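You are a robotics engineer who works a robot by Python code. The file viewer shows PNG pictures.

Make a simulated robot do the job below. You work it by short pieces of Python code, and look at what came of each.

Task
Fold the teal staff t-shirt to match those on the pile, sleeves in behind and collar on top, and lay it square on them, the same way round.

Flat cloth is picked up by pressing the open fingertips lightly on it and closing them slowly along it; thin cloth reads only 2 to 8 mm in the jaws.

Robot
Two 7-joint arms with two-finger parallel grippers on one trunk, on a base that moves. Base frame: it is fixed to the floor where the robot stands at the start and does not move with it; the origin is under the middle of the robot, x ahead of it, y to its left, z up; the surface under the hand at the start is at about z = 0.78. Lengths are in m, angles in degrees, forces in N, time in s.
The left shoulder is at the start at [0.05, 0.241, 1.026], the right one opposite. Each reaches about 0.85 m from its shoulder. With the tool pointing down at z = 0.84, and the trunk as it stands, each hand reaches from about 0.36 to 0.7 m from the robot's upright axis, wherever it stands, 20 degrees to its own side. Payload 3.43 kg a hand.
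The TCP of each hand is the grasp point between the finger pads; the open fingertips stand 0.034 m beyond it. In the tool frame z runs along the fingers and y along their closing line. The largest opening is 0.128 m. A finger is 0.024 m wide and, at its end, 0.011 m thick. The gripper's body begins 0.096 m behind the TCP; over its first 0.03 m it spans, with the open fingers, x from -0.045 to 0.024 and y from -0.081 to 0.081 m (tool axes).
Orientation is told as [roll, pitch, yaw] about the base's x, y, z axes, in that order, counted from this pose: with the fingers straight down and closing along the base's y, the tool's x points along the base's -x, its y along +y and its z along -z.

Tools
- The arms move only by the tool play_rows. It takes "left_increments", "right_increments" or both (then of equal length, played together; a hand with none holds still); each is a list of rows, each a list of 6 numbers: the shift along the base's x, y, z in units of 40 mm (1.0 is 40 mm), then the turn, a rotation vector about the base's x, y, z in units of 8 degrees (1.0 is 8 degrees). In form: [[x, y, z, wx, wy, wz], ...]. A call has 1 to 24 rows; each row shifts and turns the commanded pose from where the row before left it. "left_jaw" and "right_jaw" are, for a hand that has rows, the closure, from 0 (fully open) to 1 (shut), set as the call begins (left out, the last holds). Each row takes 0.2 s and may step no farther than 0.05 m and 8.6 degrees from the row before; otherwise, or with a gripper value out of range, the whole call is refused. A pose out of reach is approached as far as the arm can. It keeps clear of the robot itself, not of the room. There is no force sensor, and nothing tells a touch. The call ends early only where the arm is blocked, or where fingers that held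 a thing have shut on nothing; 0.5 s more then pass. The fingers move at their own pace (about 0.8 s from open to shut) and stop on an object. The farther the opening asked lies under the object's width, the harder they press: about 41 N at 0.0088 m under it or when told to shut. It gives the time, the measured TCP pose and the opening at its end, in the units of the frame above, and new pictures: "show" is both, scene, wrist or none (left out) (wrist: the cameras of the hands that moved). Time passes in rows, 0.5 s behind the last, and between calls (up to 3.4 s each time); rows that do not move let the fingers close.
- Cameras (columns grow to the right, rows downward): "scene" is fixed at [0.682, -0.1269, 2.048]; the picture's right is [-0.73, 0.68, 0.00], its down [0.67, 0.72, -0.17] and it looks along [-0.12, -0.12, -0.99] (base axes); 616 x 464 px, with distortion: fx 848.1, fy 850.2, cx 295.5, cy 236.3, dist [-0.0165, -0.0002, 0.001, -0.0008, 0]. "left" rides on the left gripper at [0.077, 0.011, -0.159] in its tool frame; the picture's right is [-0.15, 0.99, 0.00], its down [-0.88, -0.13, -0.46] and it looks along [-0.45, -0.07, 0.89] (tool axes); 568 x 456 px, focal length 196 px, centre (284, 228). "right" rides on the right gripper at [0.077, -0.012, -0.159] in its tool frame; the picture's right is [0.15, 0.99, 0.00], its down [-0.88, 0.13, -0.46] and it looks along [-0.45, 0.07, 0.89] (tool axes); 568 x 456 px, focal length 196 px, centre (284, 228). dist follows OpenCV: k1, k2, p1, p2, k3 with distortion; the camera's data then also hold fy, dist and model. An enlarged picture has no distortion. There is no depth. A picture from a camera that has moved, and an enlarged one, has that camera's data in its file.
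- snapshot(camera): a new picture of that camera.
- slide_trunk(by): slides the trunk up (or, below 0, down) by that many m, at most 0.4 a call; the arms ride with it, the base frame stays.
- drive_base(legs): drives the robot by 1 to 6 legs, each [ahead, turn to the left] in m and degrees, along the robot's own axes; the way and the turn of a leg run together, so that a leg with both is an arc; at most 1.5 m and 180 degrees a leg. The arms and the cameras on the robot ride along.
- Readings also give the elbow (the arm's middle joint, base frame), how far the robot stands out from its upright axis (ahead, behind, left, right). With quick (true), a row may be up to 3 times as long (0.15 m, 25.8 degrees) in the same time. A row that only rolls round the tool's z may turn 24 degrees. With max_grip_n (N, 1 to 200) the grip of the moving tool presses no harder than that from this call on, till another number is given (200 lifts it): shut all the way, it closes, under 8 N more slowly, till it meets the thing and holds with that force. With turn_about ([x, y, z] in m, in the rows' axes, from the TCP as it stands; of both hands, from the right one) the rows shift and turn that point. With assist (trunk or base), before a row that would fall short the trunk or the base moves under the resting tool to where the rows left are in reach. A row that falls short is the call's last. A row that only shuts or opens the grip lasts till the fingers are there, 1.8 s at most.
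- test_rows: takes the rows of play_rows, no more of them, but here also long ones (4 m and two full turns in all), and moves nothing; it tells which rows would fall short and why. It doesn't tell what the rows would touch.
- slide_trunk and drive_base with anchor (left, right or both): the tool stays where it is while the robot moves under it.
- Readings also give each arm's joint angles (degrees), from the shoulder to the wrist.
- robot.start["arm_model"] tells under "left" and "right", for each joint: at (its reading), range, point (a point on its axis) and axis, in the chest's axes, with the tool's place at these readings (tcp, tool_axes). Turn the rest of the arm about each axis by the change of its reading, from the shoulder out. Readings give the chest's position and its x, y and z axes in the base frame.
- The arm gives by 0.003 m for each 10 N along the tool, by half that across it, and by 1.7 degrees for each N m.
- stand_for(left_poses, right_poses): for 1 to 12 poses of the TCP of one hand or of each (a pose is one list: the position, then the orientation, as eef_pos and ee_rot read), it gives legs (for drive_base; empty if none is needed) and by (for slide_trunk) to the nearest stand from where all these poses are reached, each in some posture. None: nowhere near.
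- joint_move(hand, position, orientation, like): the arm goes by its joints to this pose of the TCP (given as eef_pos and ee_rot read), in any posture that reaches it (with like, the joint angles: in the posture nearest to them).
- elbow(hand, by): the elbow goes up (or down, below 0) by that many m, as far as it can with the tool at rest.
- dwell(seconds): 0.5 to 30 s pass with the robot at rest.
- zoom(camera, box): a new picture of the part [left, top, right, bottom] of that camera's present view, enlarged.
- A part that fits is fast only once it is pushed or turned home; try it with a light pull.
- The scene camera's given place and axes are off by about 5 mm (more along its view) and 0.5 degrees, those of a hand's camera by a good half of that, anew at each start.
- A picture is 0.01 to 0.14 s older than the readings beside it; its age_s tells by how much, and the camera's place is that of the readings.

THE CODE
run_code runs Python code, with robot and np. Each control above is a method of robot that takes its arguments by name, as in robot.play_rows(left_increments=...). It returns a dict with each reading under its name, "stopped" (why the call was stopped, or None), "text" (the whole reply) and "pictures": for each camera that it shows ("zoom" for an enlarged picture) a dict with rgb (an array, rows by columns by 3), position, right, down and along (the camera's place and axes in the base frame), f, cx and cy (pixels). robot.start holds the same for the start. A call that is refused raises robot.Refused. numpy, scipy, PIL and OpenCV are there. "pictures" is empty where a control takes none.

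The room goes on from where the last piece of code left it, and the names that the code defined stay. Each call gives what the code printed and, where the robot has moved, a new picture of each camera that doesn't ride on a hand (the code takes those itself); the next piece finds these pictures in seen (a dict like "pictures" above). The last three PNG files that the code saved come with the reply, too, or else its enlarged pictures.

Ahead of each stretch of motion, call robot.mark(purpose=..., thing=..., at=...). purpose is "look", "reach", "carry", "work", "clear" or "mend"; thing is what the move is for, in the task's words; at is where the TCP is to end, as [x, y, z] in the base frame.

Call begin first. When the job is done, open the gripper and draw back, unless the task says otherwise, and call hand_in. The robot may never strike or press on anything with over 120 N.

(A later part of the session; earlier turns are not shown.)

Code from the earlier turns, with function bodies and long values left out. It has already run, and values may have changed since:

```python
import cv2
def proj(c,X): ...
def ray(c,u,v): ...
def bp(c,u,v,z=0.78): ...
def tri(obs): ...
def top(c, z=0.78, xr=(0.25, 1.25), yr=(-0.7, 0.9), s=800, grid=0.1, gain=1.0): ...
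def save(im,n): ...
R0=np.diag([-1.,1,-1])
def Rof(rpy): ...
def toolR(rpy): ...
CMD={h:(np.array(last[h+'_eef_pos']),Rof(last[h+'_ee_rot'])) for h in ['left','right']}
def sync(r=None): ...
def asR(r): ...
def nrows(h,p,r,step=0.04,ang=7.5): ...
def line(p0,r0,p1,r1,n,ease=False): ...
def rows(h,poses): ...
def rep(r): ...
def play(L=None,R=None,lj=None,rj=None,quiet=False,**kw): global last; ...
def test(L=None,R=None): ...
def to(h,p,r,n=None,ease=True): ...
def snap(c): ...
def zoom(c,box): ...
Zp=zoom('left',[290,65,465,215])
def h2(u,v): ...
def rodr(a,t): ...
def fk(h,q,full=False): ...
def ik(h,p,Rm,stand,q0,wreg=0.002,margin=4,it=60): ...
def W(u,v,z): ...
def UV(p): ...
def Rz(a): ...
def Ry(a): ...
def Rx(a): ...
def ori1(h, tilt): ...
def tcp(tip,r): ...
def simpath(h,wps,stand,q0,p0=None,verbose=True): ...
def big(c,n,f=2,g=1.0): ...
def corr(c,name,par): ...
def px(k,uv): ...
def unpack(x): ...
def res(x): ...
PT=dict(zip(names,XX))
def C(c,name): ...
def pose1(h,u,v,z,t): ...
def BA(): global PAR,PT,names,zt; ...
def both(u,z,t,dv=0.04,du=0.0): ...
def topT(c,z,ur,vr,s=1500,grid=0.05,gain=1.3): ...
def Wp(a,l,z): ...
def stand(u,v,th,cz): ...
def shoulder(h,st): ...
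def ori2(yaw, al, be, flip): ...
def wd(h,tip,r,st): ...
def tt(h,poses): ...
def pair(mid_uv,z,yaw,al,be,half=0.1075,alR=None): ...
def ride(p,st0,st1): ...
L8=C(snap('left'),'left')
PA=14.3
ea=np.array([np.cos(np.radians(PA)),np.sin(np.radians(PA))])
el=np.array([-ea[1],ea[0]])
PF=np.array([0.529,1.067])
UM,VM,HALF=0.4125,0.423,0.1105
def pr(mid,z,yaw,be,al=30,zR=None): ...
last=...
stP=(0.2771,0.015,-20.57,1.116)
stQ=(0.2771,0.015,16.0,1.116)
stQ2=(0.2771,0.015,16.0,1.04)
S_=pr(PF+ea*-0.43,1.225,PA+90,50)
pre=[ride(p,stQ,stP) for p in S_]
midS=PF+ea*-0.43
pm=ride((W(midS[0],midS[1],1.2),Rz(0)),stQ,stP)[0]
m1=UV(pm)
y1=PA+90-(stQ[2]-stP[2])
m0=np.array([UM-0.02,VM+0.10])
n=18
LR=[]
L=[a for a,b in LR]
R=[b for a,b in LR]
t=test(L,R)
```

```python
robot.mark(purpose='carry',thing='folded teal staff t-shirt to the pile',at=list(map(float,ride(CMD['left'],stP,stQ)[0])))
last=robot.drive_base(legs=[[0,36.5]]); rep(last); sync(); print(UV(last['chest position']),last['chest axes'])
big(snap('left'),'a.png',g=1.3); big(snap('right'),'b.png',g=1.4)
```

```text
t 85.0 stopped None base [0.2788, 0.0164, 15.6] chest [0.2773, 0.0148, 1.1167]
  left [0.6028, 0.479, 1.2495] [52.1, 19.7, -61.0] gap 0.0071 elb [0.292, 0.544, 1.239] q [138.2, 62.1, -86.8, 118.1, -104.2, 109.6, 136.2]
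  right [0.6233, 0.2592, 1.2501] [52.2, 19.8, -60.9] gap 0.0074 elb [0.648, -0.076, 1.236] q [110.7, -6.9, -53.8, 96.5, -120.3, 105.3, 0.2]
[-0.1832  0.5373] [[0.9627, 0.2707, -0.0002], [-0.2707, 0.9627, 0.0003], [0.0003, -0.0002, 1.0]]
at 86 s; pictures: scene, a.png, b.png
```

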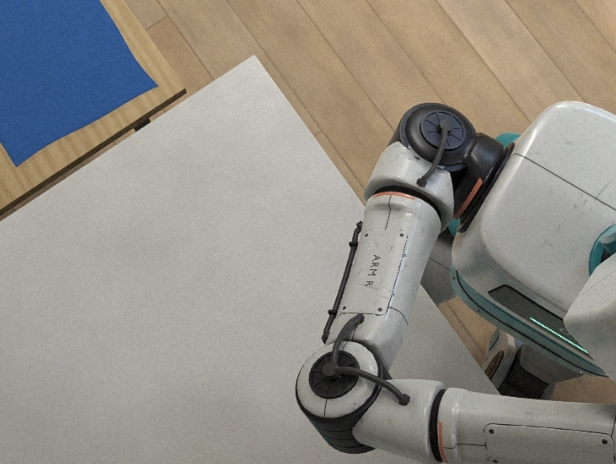

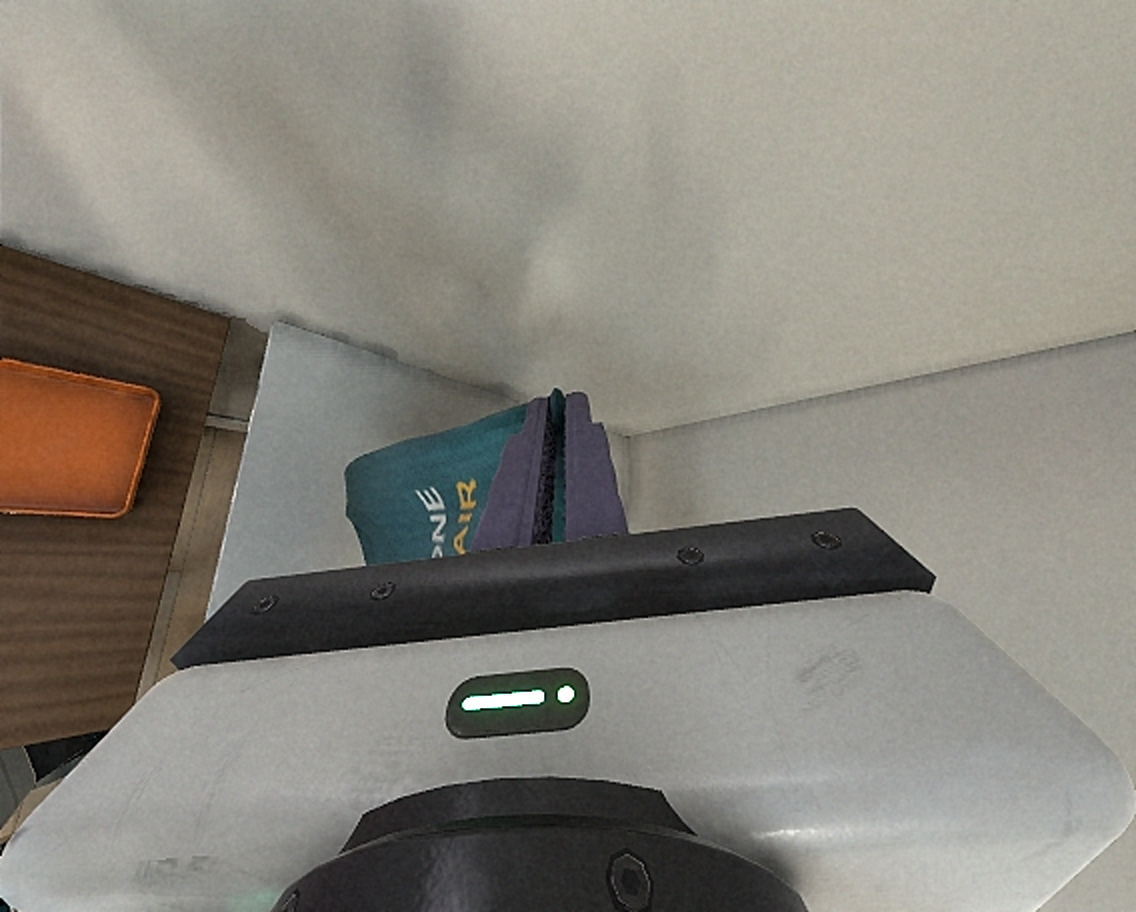

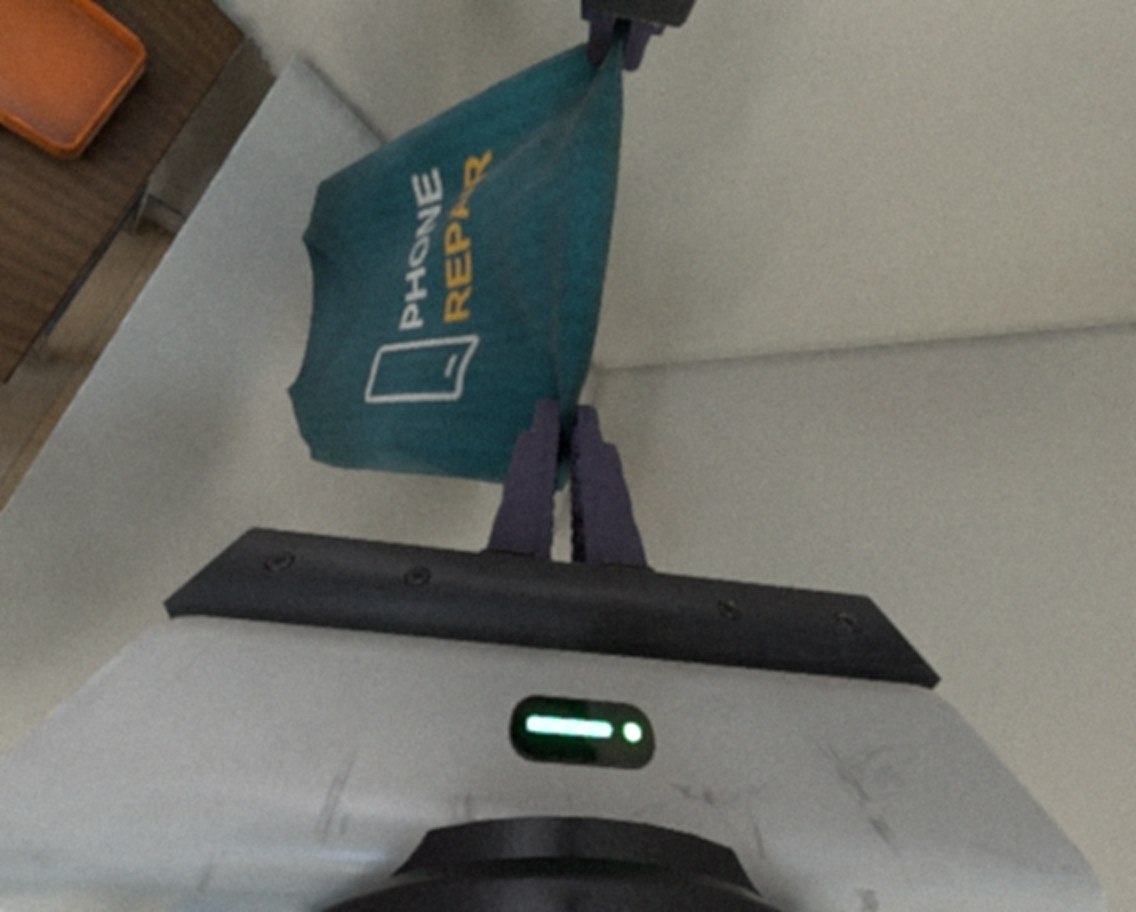

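```python
Zl=C(zoom('left',[150,190,290,300]),'left'); Zr9=C(zoom('right',[120,20,340,260]),'right'); big(Zl,'a.png',g=1.4); big(Zr9,'b.png',g=1.5)
def prp(a,z,be,l=0.0085,dy=-1.0): return pr(PF+ea*a+el*l,z,PA+90+dy,be)
for cz in [1.1167,1.07,1.04,1.02]:
    st=(0.2773,0.0148,15.7,cz)
    for a,z,be in [(-0.03,0.838,50),(-0.03,0.845,57),(-0.03,0.855,62),(-0.04,0.845,55)]:
        P_=prp(a,z,be); print(cz,a,z,be,[round(float(np.linalg.norm(p-0.236*(r.as_matrix()@R0)[:,2]-shoulder(h,st))),3) for h,(p,r) in zip(['left','right'],P_)])
```

```text
1.1167 -0.03 0.838 50 [0.622, 0.628]
1.1167 -0.03 0.845 57 [0.609, 0.618]
1.1167 -0.03 0.855 62 [0.601, 0.612]
1.1167 -0.04 0.845 55 [0.602, 0.612]
1.07 -0.03 0.838 50 [0.614, 0.62]
1.07 -0.03 0.845 57 [0.599, 0.609]
1.07 -0.03 0.855 62 [0.591, 0.602]
1.07 -0.04 0.845 55 [0.593, 0.603]
1.04 -0.03 0.838 50 [0.61, 0.617]
1.04 -0.03 0.845 57 [0.595, 0.605]
1.04 -0.03 0.855 62 [0.586, 0.597]
1.04 -0.04 0.845 55 [0.589, 0.599]
1.02 -0.03 0.838 50 [0.609, 0.616]
1.02 -0.03 0.845 57 [0.593, 0.603]
1.02 -0.03 0.855 62 [0.584, 0.595]
1.02 -0.04 0.845 55 [0.587, 0.598]
at 87 s; pictures: a.png, b.png
```

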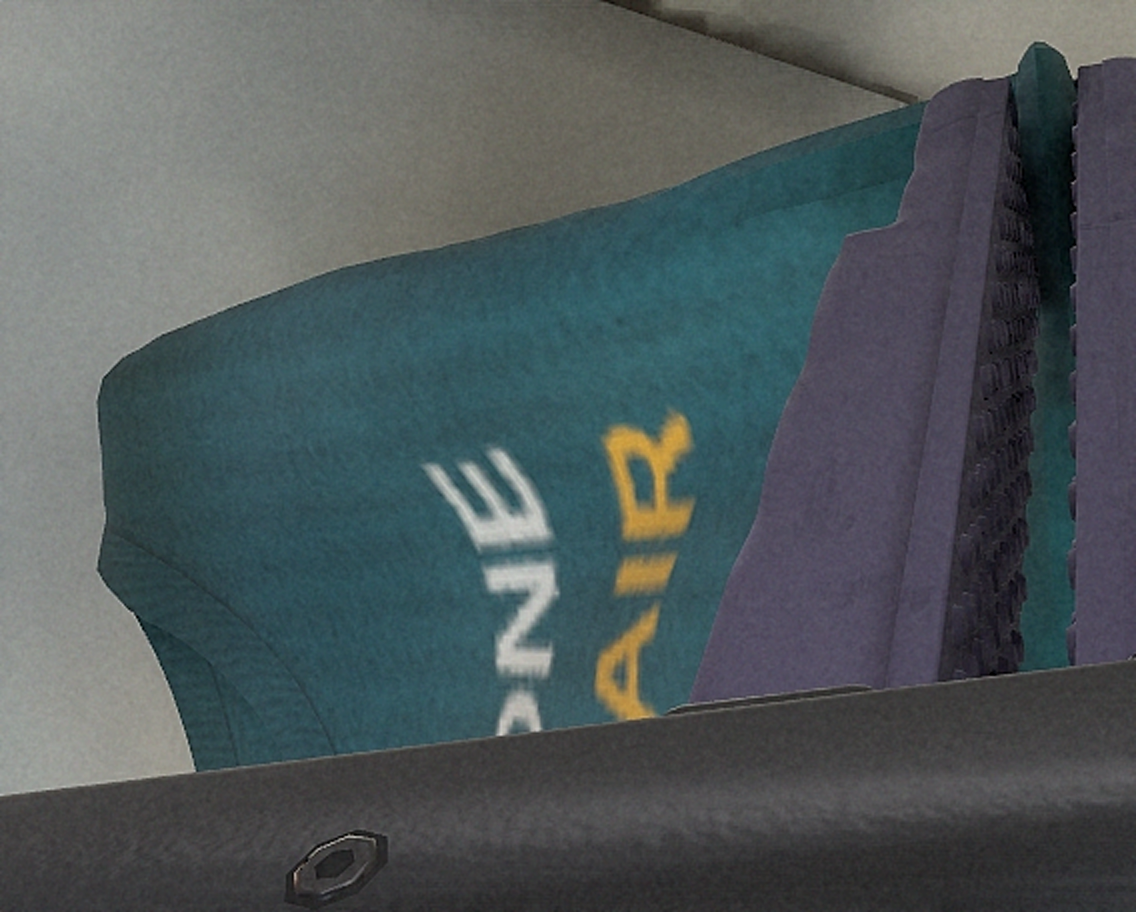

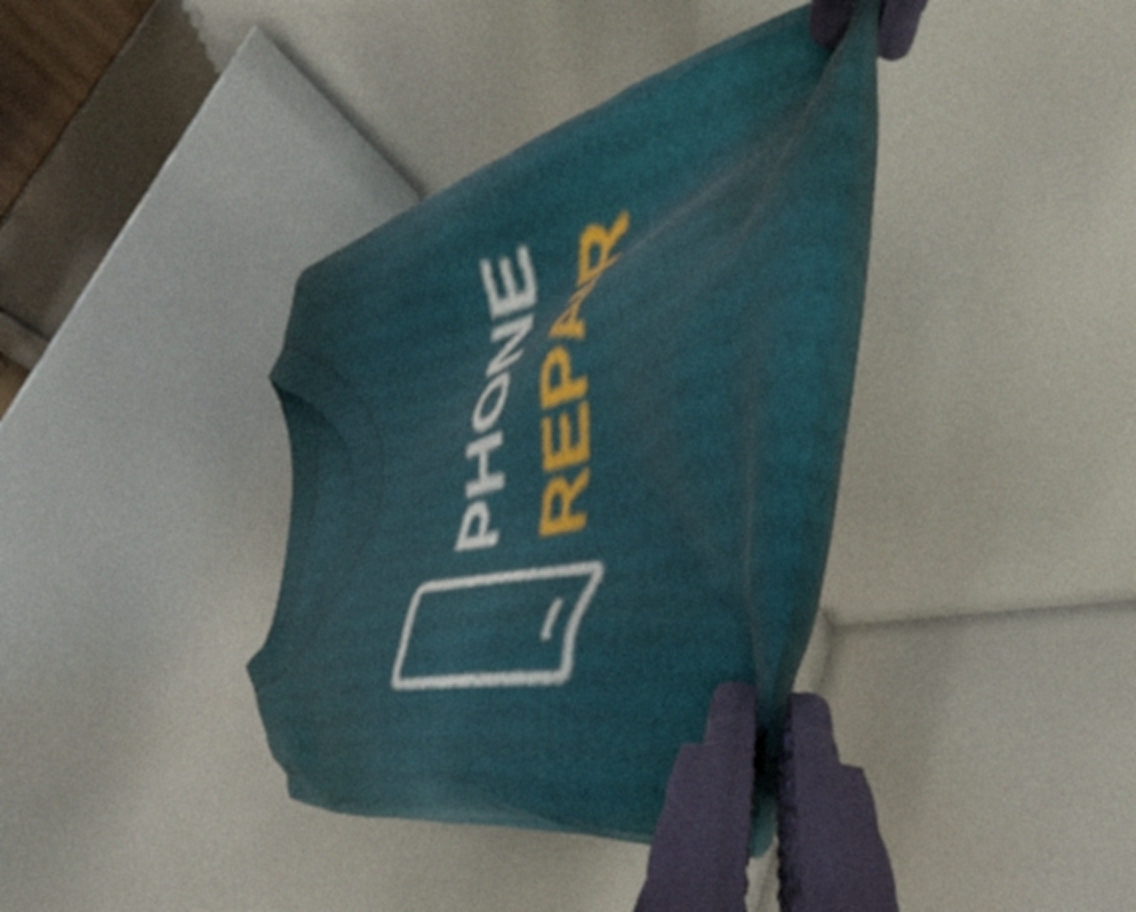

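```python
def AL_(X): d=UV(X)-PF; return np.array([d@ea,d@el,X[2]])
X,e=tri([(Zl,*h2(98,568)),(Zr9,*h2(272,378))]); print('collar tip',AL_(X),e)
robot.mark(purpose='carry',thing='folded teal staff t-shirt to the pile',at=list(map(float,CMD['left'][0]-[0,0,0.075])))
last=robot.slide_trunk(by=-0.075); rep(last); sync()
HALF=0.1135
def lay(a0,z0,b0,a1,z1,b1,n):
    out=[]
    for i in range(1,n+1):
        s=i/n; e=0.5*s+0.5*(0.5-0.5*np.cos(np.pi*s)); out.append(prp(a0+(a1-a0)*e,z0+(z1-z0)*e,b0+(b1-b0)*e))
    return out
LR=lay(-0.43,1.155,48,-0.03,0.845,58,22)
t=test([a for a,b in LR],[b for a,b in LR])
big(snap('left'),'a.png',g=1.3); big(snap('right'),'b.png',g=1.4)
```

```text
collar tip [-0.4697  0.0668  0.8973] [array([ 5.1, -0.2]), array([-2.5, -1.3])]
t 88.3 stopped None base [0.2788, 0.0164, 15.6] chest [0.2771, 0.0149, 1.0416]
  left [0.6023, 0.479, 1.1751] [52.1, 19.7, -61.0] gap 0.0071 elb [0.292, 0.544, 1.164] q [138.3, 62.0, -86.8, 118.0, -104.1, 109.6, 136.2]
  right [0.6228, 0.2591, 1.1755] [52.1, 19.7, -60.9] gap 0.0074 elb [0.648, -0.076, 1.161] q [110.7, -6.9, -53.7, 96.5, -120.3, 105.4, 0.2]
every row is in reach
at 89 s; pictures: scene, a.png, b.png
```

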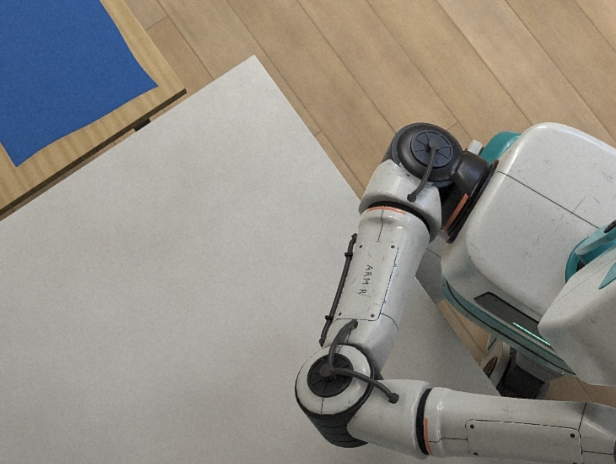

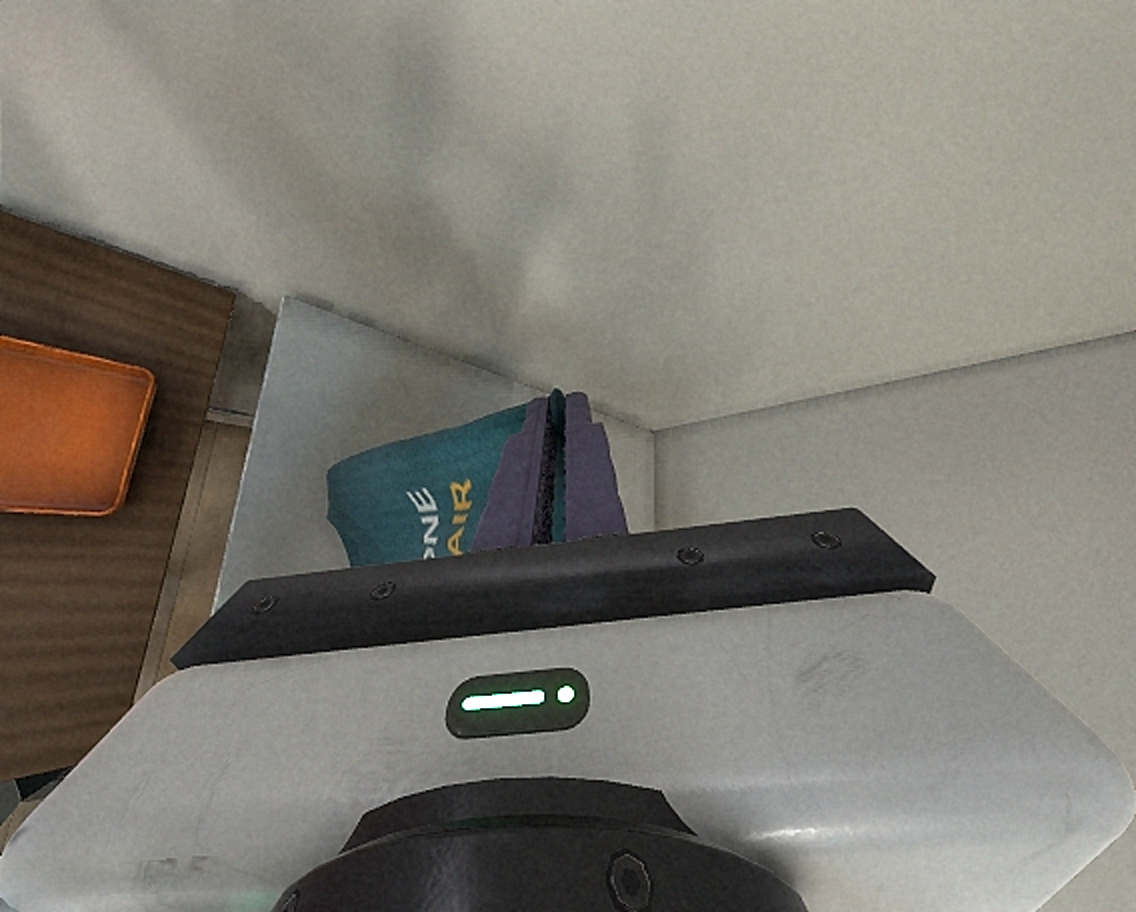

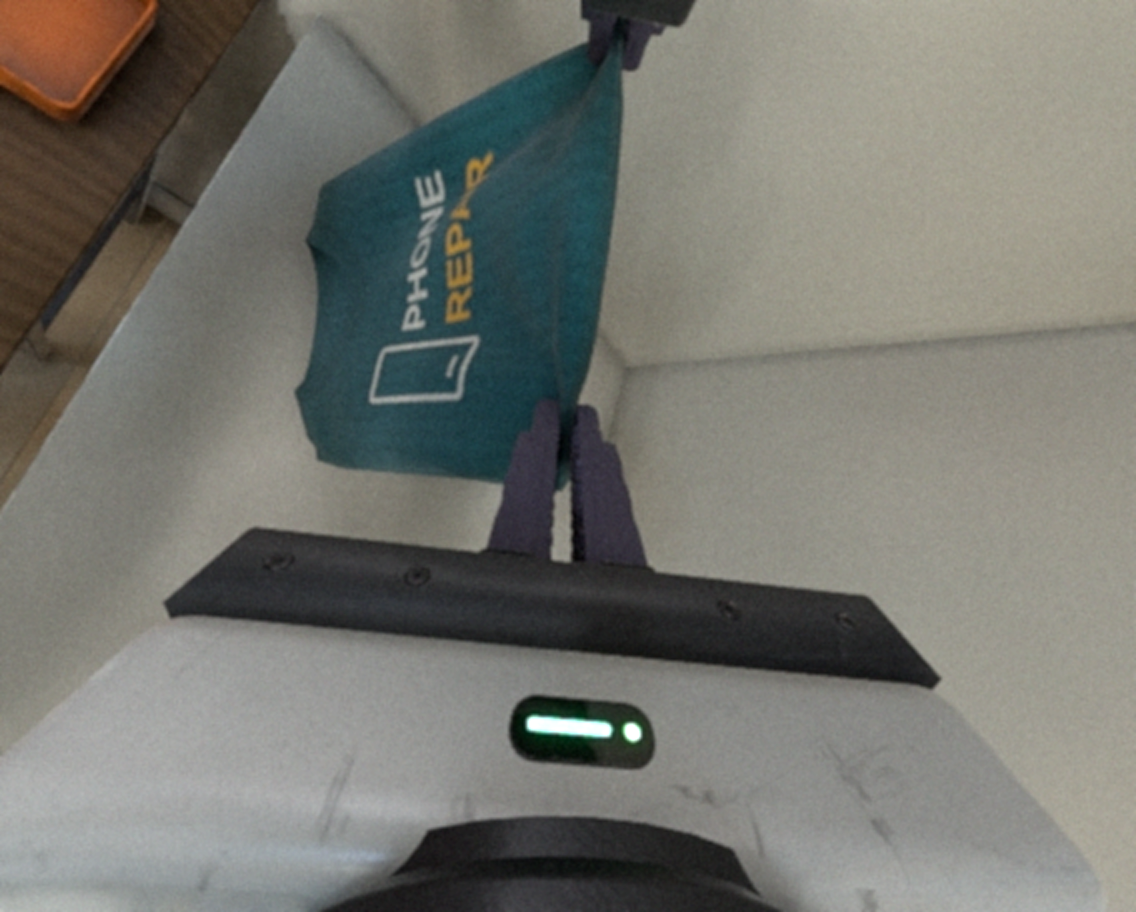

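```python
path=[(-0.428,1.146,48),(-0.421,1.132,47),(-0.408,1.119,46)]
for i in range(1,13):
    s=i/12; e=s if s<0.8 else 0.8+0.2*np.sin((s-0.8)/0.2*np.pi/2)**1.0
    path.append((-0.408+(-0.175+0.408)*s,1.119+(0.965-1.119)*s,46-6*s))
LR=[prp(*p) for p in path]; L=[a for a,b in LR];R=[b for a,b in LR]
t=test(L,R)
if 'every row' in t['text']:
    robot.mark(purpose='carry',thing='folded teal staff t-shirt onto the pile',at=list(map(float,L[-1][0])))
    play(L,R)
    L9=C(snap('left'),'left');R9=C(snap('right'),'right'); big(L9,'a.png',g=1.3); big(R9,'b.png',g=1.4)
```

```text
every row is in reach
t 92.9 stopped None base [0.2788, 0.0164, 15.6] chest [0.2772, 0.015, 1.0425]
  left [0.8569, 0.5199, 0.9862] [44.3, 22.6, -64.7] gap 0.0071 elb [0.453, 0.491, 1.12] q [108.2, 36.7, -101.0, 76.7, -122.2, 77.5, 133.3]
  right [0.8774, 0.2936, 0.9876] [44.2, 22.4, -64.9] gap 0.0074 elb [0.688, -0.115, 1.059] q [91.9, 2.7, -72.6, 67.7, -122.0, 66.2, -23.8]
at 94 s; pictures: scene, a.png, b.png
```

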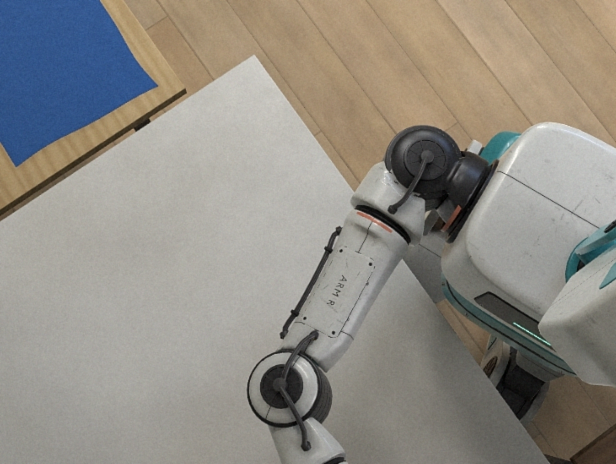

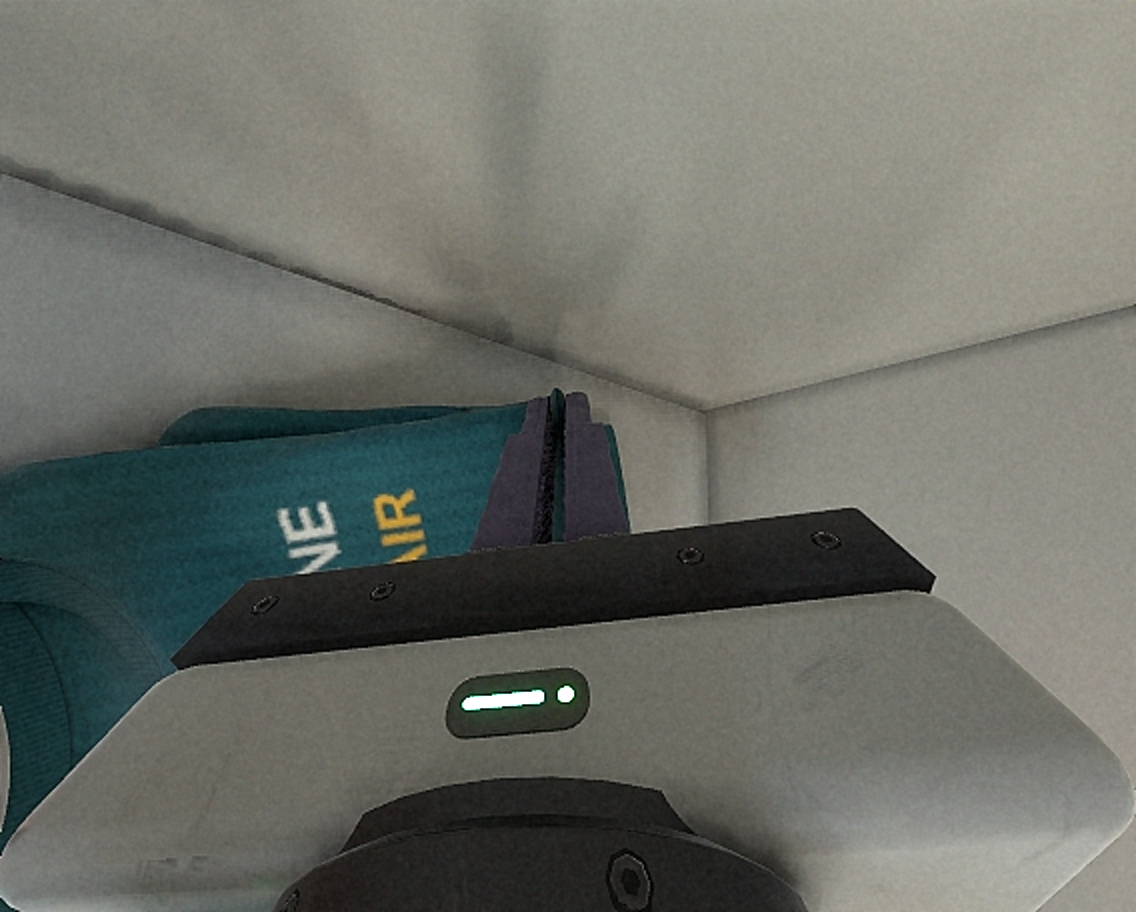

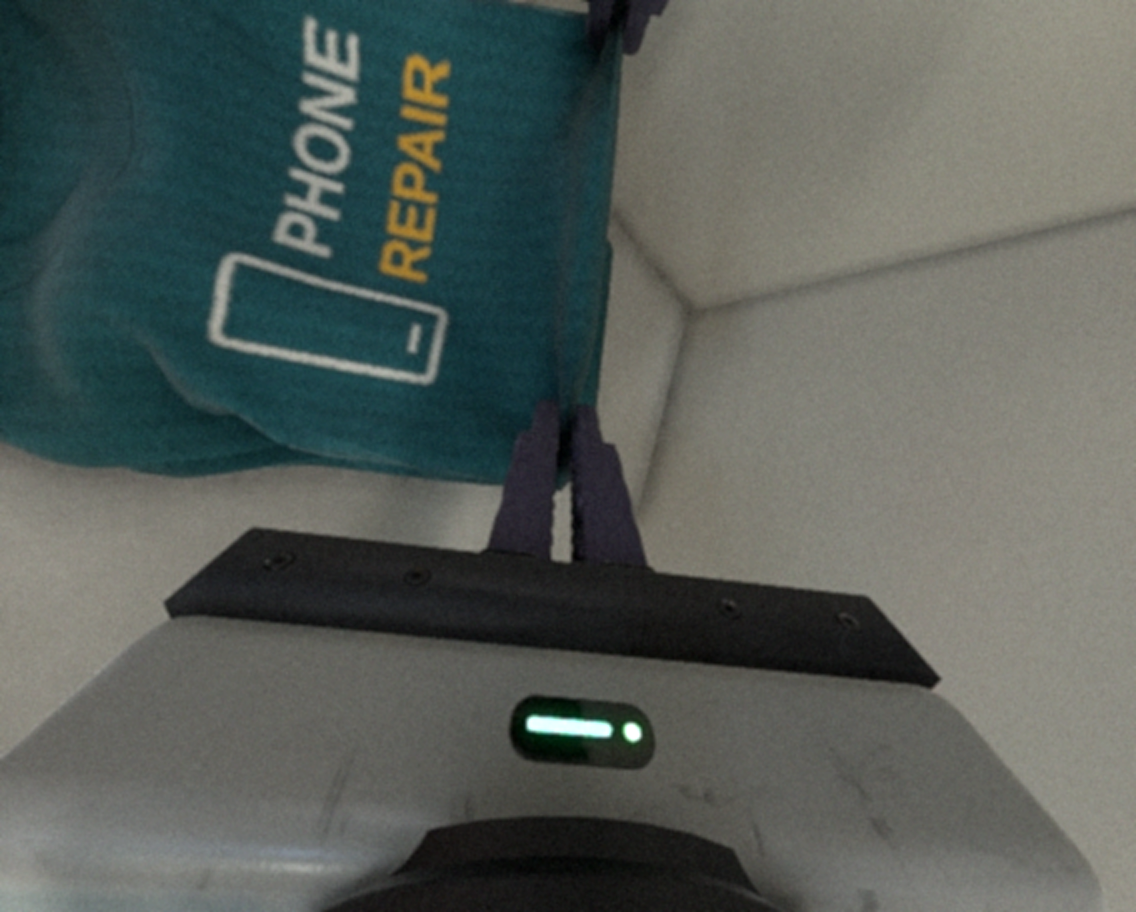

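```python
OUT=np.array([PT[k] for k in ['p_cR','p_shR','p_botR','p_botL','p_shL','p_cL','p_cR']])
def overlay(c,n,g=1.4,dz=0.0,f=2):
    im=np.clip(cv2.resize(c['rgb'],None,fx=f,fy=f,interpolation=cv2.INTER_CUBIC).astype(float)*g,0,255).astype(np.uint8)
    for a,b in zip(OUT[:-1],OUT[1:]):
        for s in np.linspace(0,1,25):
            u=(proj(c,a+(b-a)*s+[0,0,dz])+0.5)*f-0.5
            if np.all(np.isfinite(u)) and np.abs(u).max()<5000: cv2.circle(im,(int(u[0]),int(u[1])),2,(255,60,60),-1)
    save(im,n)
overlay(C(zoom('left',[0,150,330,430]),'left'),'a.png'); overlay(C(zoom('right',[0,0,340,270]),'right'),'b.png',g=1.7)
X,e=tri([(L9,*h2(326,504)),(R9,*h2(356,32))]); print(AL_(X),e)
print('shoulder L',AL_(bp(L9,*h2(20,467),0.80)),'back neck',AL_(bp(L9,*h2(10,770),0.80)))
```

```text
[-0.2762  0.093   0.8742] [array([ 0.5, -0. ]), array([-0.5, -0.4])]
shoulder L [-0.4032  0.1351  0.8   ] back neck [-0.4137 -0.0125  0.8   ]
at 94 s; pictures: a.png, b.png
```

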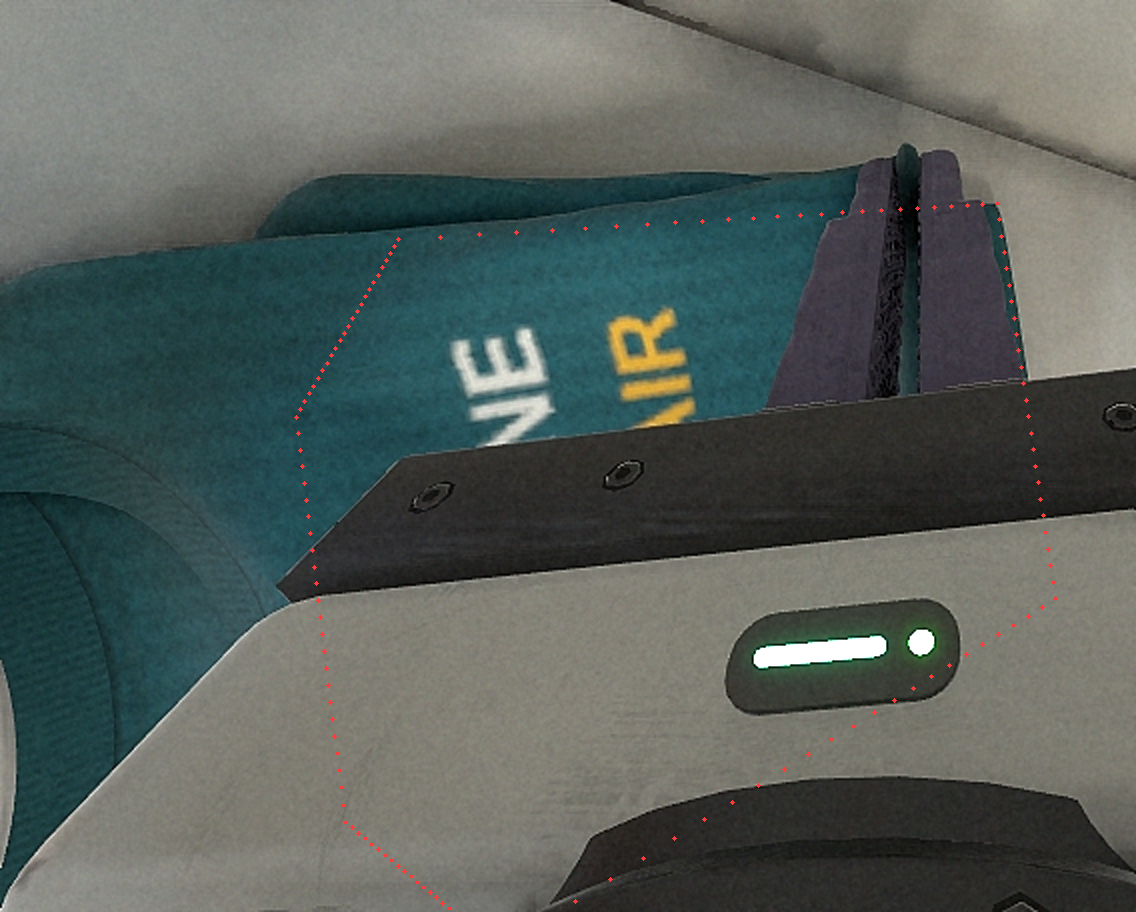

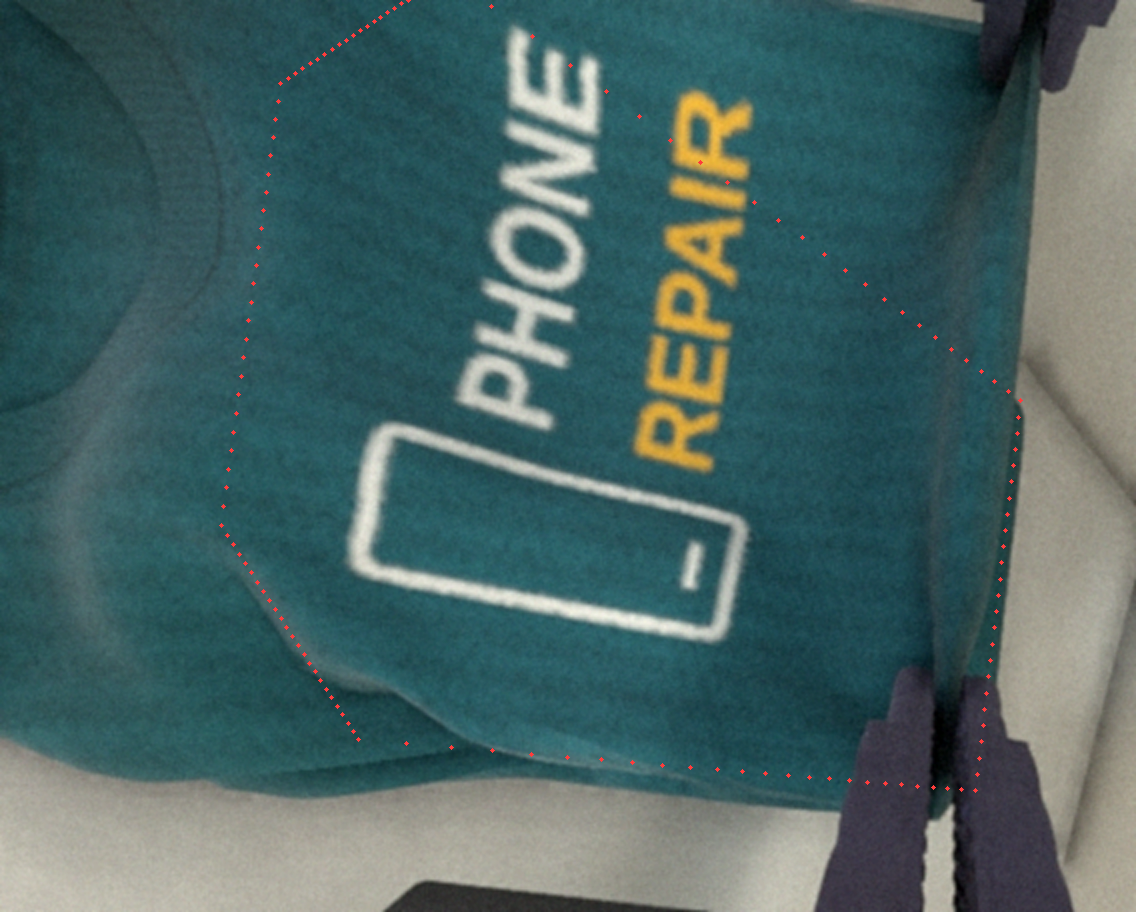

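```python
def prq(a,z,bL,bR,aL=30,aR=30,l=0.0085,dy=-1.0):
    mid=PF+ea*a+el*l
    return pair(mid,z,PA+90+dy,aL,bL,HALF)[0],pair(mid,z,PA+90+dy,aR,bR,HALF)[1]
LR=[];n=14
for i in range(1,n+1):
    s=i/n; e=0.5*s+0.5*(0.5-0.5*np.cos(np.pi*s))
    LR.append(prq(-0.175+0.145*e,0.965+(0.850-0.965)*e**1.1,40+10*e,40+18*e,30-8*e,30,l=0.0085-0.002*e))
L=[a for a,b in LR];R=[b for a,b in LR]
t=test(L,R)
if 'every row' in t['text']:
    robot.mark(purpose='carry',thing='folded teal staff t-shirt onto the pile',at=list(map(float,L[-1][0])))
    play(L,R); print(L[-1][0],R[-1][0])
    L9=C(snap('left'),'left');R9=C(snap('right'),'right'); overlay(L9,'a.png',g=1.3); overlay(R9,'b.png',g=1.6)
```

```text
every row is in reach
t 97.5 stopped None base [0.2788, 0.0164, 15.6] chest [0.277, 0.015, 1.0425]
  left [0.9959, 0.5364, 0.869] [52.3, 14.1, -67.9] gap 0.0071 elb [0.538, 0.398, 1.031] q [88.2, 14.1, -95.9, 26.8, -121.6, 41.9, 119.9]
  right [1.0152, 0.3053, 0.8657] [61.7, 15.4, -58.9] gap 0.0074 elb [0.661, -0.058, 0.994] q [80.2, -8.8, -80.4, 29.7, -133.0, 27.9, -40.1]
[0.996  0.5365 0.8703] [1.015  0.306  0.8656]
at 98 s; pictures: scene, a.png, b.png
```

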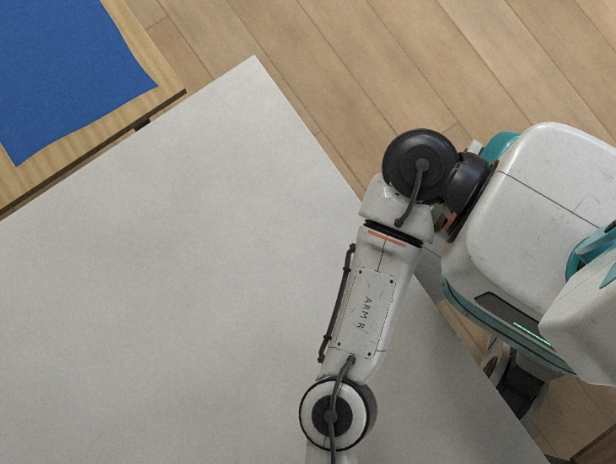

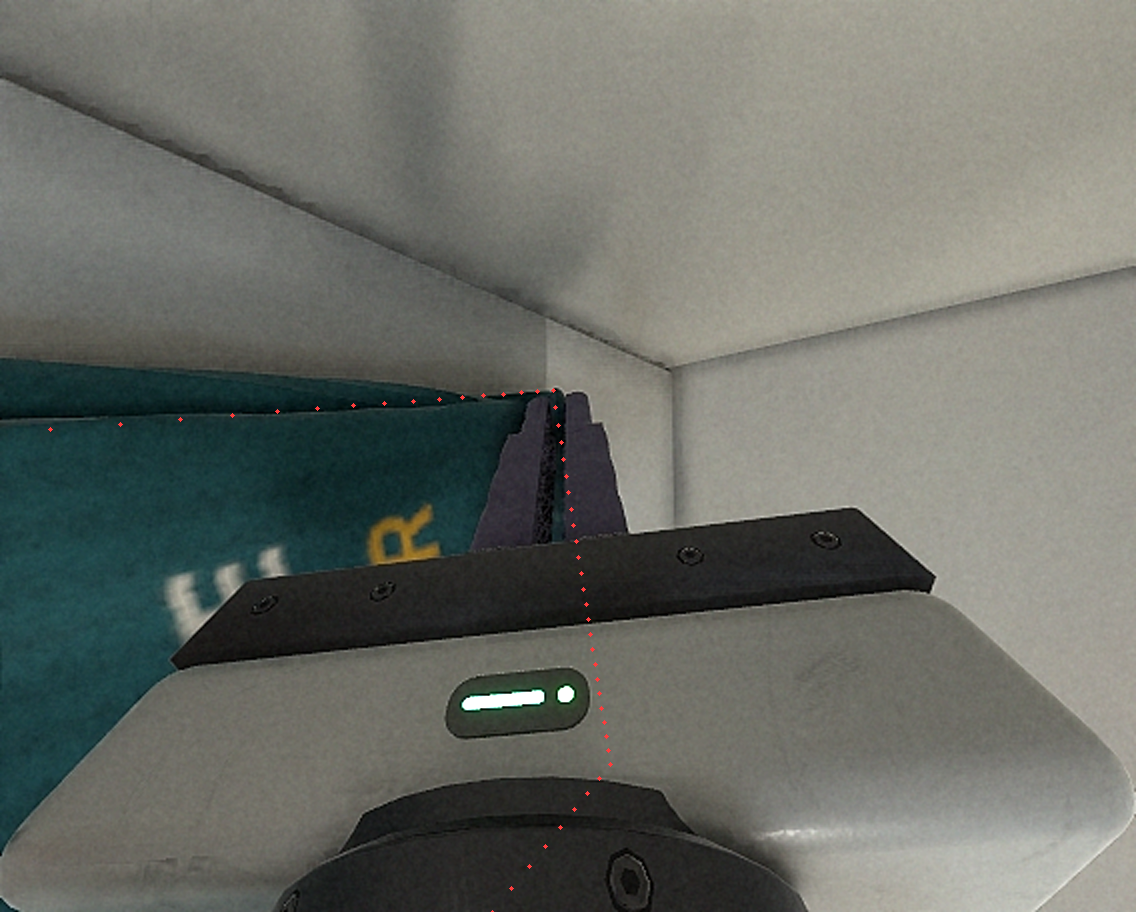

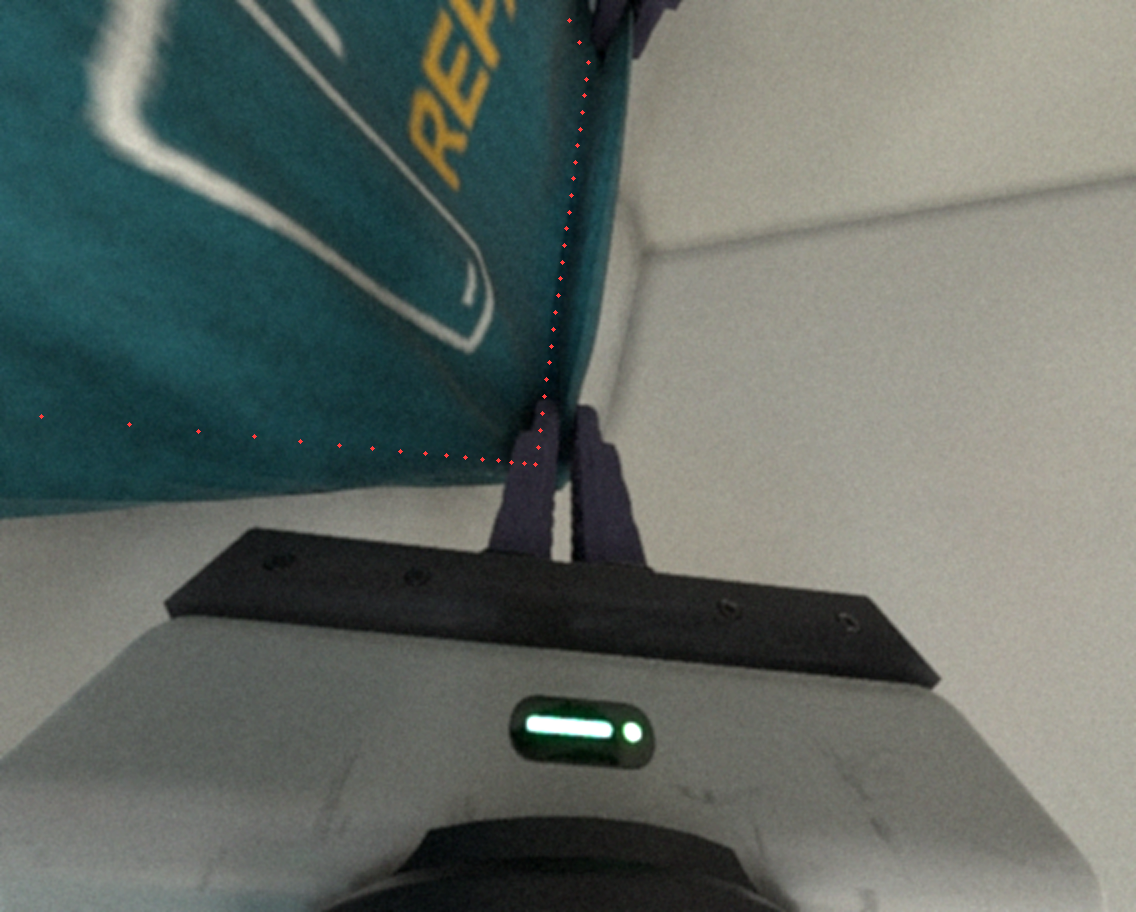

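```python
for zz in [0.825,0.835,0.845]:
    print(zz,'phone top R',AL_(bp(R9,*h2(108,135),zz)),'phone bot R',AL_(bp(R9,*h2(470,350),zz)),'E top',AL_(bp(L9,*h2(165,578),zz)),'left edge',AL_(bp(L9,*h2(5,422),zz)),'hem edge',AL_(bp(L9,*h2(5,358),zz)),'right edge',AL_(bp(R9,*h2(5,498),zz)),AL_(bp(R9,*h2(5,518),zz)))
Zp_=C(Zp,'left')
print('pile phone',AL_(bp(Zp_,*h2(317,575),0.815)),AL_(bp(Zp_,*h2(322,728),0.815)),'E',AL_(bp(Zp_,*h2(700,500),0.815)))
print('strip phone',UV(bp(L8,*h2(772,380),0.787)),UV(bp(L8,*h2(731,257),0.787)))
big(zoom('left',[170,130,370,290]),'a.png',g=1.6); big(zoom('right',[170,110,370,290]),'b.png',g=1.8)
```

```text
0.825 phone top R [-0.19   -0.0739  0.825 ] phone bot R [-0.0818 -0.082   0.825 ] E top [-0.182  0.089  0.825] left edge [-0.2013  0.1377  0.825 ] hem edge [-0.1986  0.1535  0.825 ] right edge [-0.1948 -0.1475  0.825 ] [-0.1944 -0.1512  0.825 ]
0.835 phone top R [-0.1917 -0.0785  0.835 ] phone bot R [-0.0922 -0.0859  0.835 ] E top [-0.1818  0.0906  0.835 ] left edge [-0.1999  0.1365  0.835 ] hem edge [-0.1974  0.1513  0.835 ] right edge [-0.1961 -0.1462  0.835 ] [-0.1957 -0.1496  0.835 ]
0.845 phone top R [-0.1934 -0.0831  0.845 ] phone bot R [-0.1026 -0.0898  0.845 ] E top [-0.1816  0.0923  0.845 ] left edge [-0.1986  0.1352  0.845 ] hem edge [-0.1962  0.1491  0.845 ] right edge [-0.1974 -0.1449  0.845 ] [-0.1971 -0.148   0.845 ]
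pile phone [-0.1956 -0.0903  0.815 ] [-0.0935 -0.0894  0.815 ] E [-0.1853  0.0864  0.815 ]
strip phone [0.3149 0.6301] [0.3147 0.5281]
at 98 s; pictures: a.png, b.png
```

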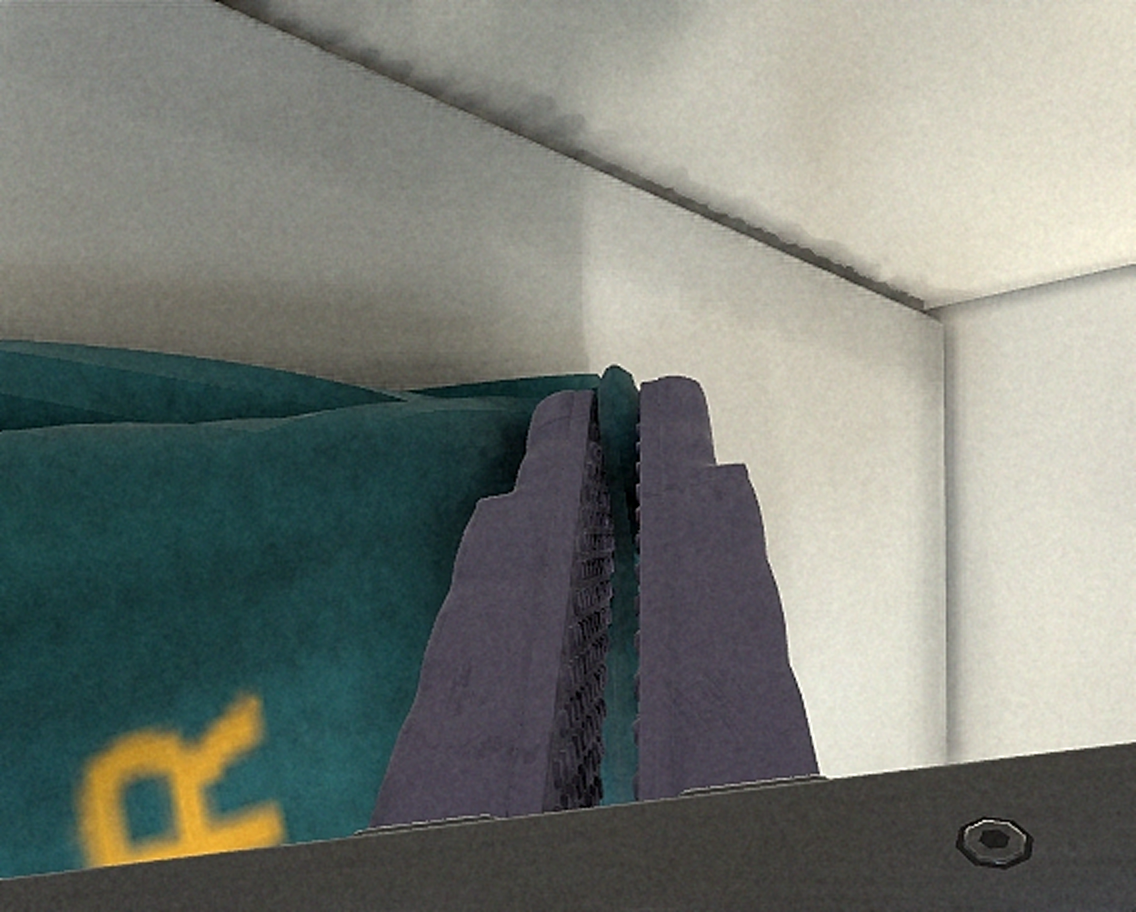

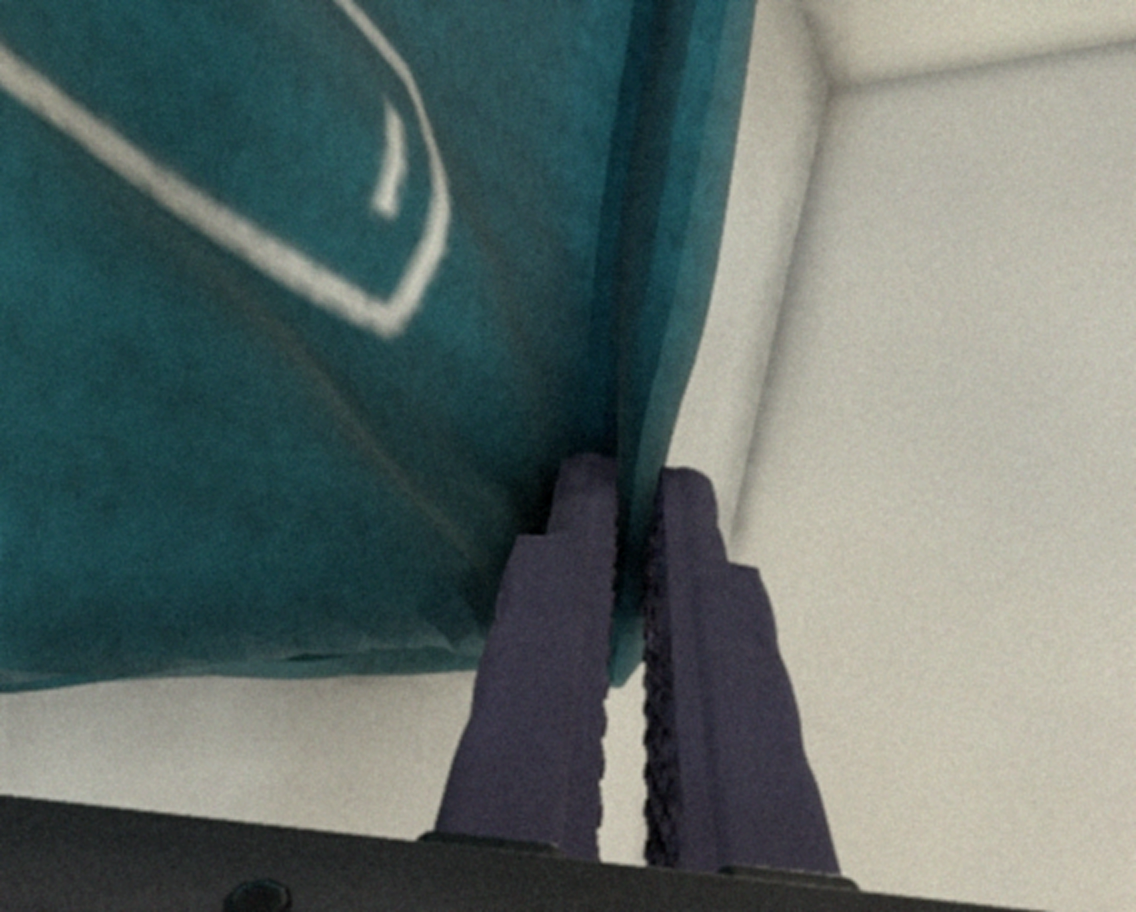

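```python
def q_(a,z,db): return prq(a,z,50+db,58+db,22,30,l=0.0065)
LR1=[q_(-0.029,0.855,1),q_(-0.027,0.862,3),q_(-0.025,0.868,5)]
LR2=[q_(-0.023,0.877,7),q_(-0.021,0.889,8),q_(-0.021,0.903,8),q_(-0.025,0.920,7),q_(-0.04,0.942,3)]
t=test([a for a,b in LR1+LR2],[b for a,b in LR1+LR2])
if 'every row' in t['text']:
    robot.mark(purpose='clear',thing='folded teal staff t-shirt on the pile',at=list(map(float,LR2[-1][0][0])))
    r=play([a for a,b in LR1],[b for a,b in LR1],lj=0.58,rj=0.58)
    big(snap('right'),'c.png',g=1.6)
    if r['left_finger_gap']>0.04 and r['right_finger_gap']>0.04:
        play([a for a,b in LR2],[b for a,b in LR2])
    L9=C(snap('left'),'left');R9=C(snap('right'),'right'); overlay(L9,'a.png',g=1.3); overlay(R9,'b.png',g=1.6)
```

```text
every row is in reach
t 99.6 stopped None base [0.2788, 0.0164, 15.6] chest [0.2771, 0.015, 1.0425]
  left [0.999, 0.5375, 0.8848] [57.1, 12.3, -66.9] gap 0.0536 elb [0.5291, 0.416, 1.035] q [89.1, 18.0, -97.6, 34.3, -127.5, 39.8, 129.4]
  right [1.019, 0.3063, 0.8808] [66.1, 13.2, -57.9] gap 0.0539 elb [0.664, -0.064, 0.994] q [80.4, -7.6, -82.1, 32.8, -141.9, 26.6, -32.3]
t 102.1 stopped None base [0.2788, 0.0164, 15.6] chest [0.2771, 0.015, 1.0425]
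  left [0.9845, 0.5361, 0.9601] [54.9, 12.8, -67.3] gap 0.0536 elb [0.518, 0.431, 1.074] q [96.5, 21.3, -94.8, 40.3, -122.5, 49.5, 122.9]
  right [1.0044, 0.3047, 0.9554] [64.6, 13.9, -58.2] gap 0.0539 elb [0.676, -0.082, 1.031] q [87.2, -3.7, -79.8, 42.8, -135.9, 37.3, -34.1]
at 102 s; pictures: scene, c.png, a.png, b.png
```

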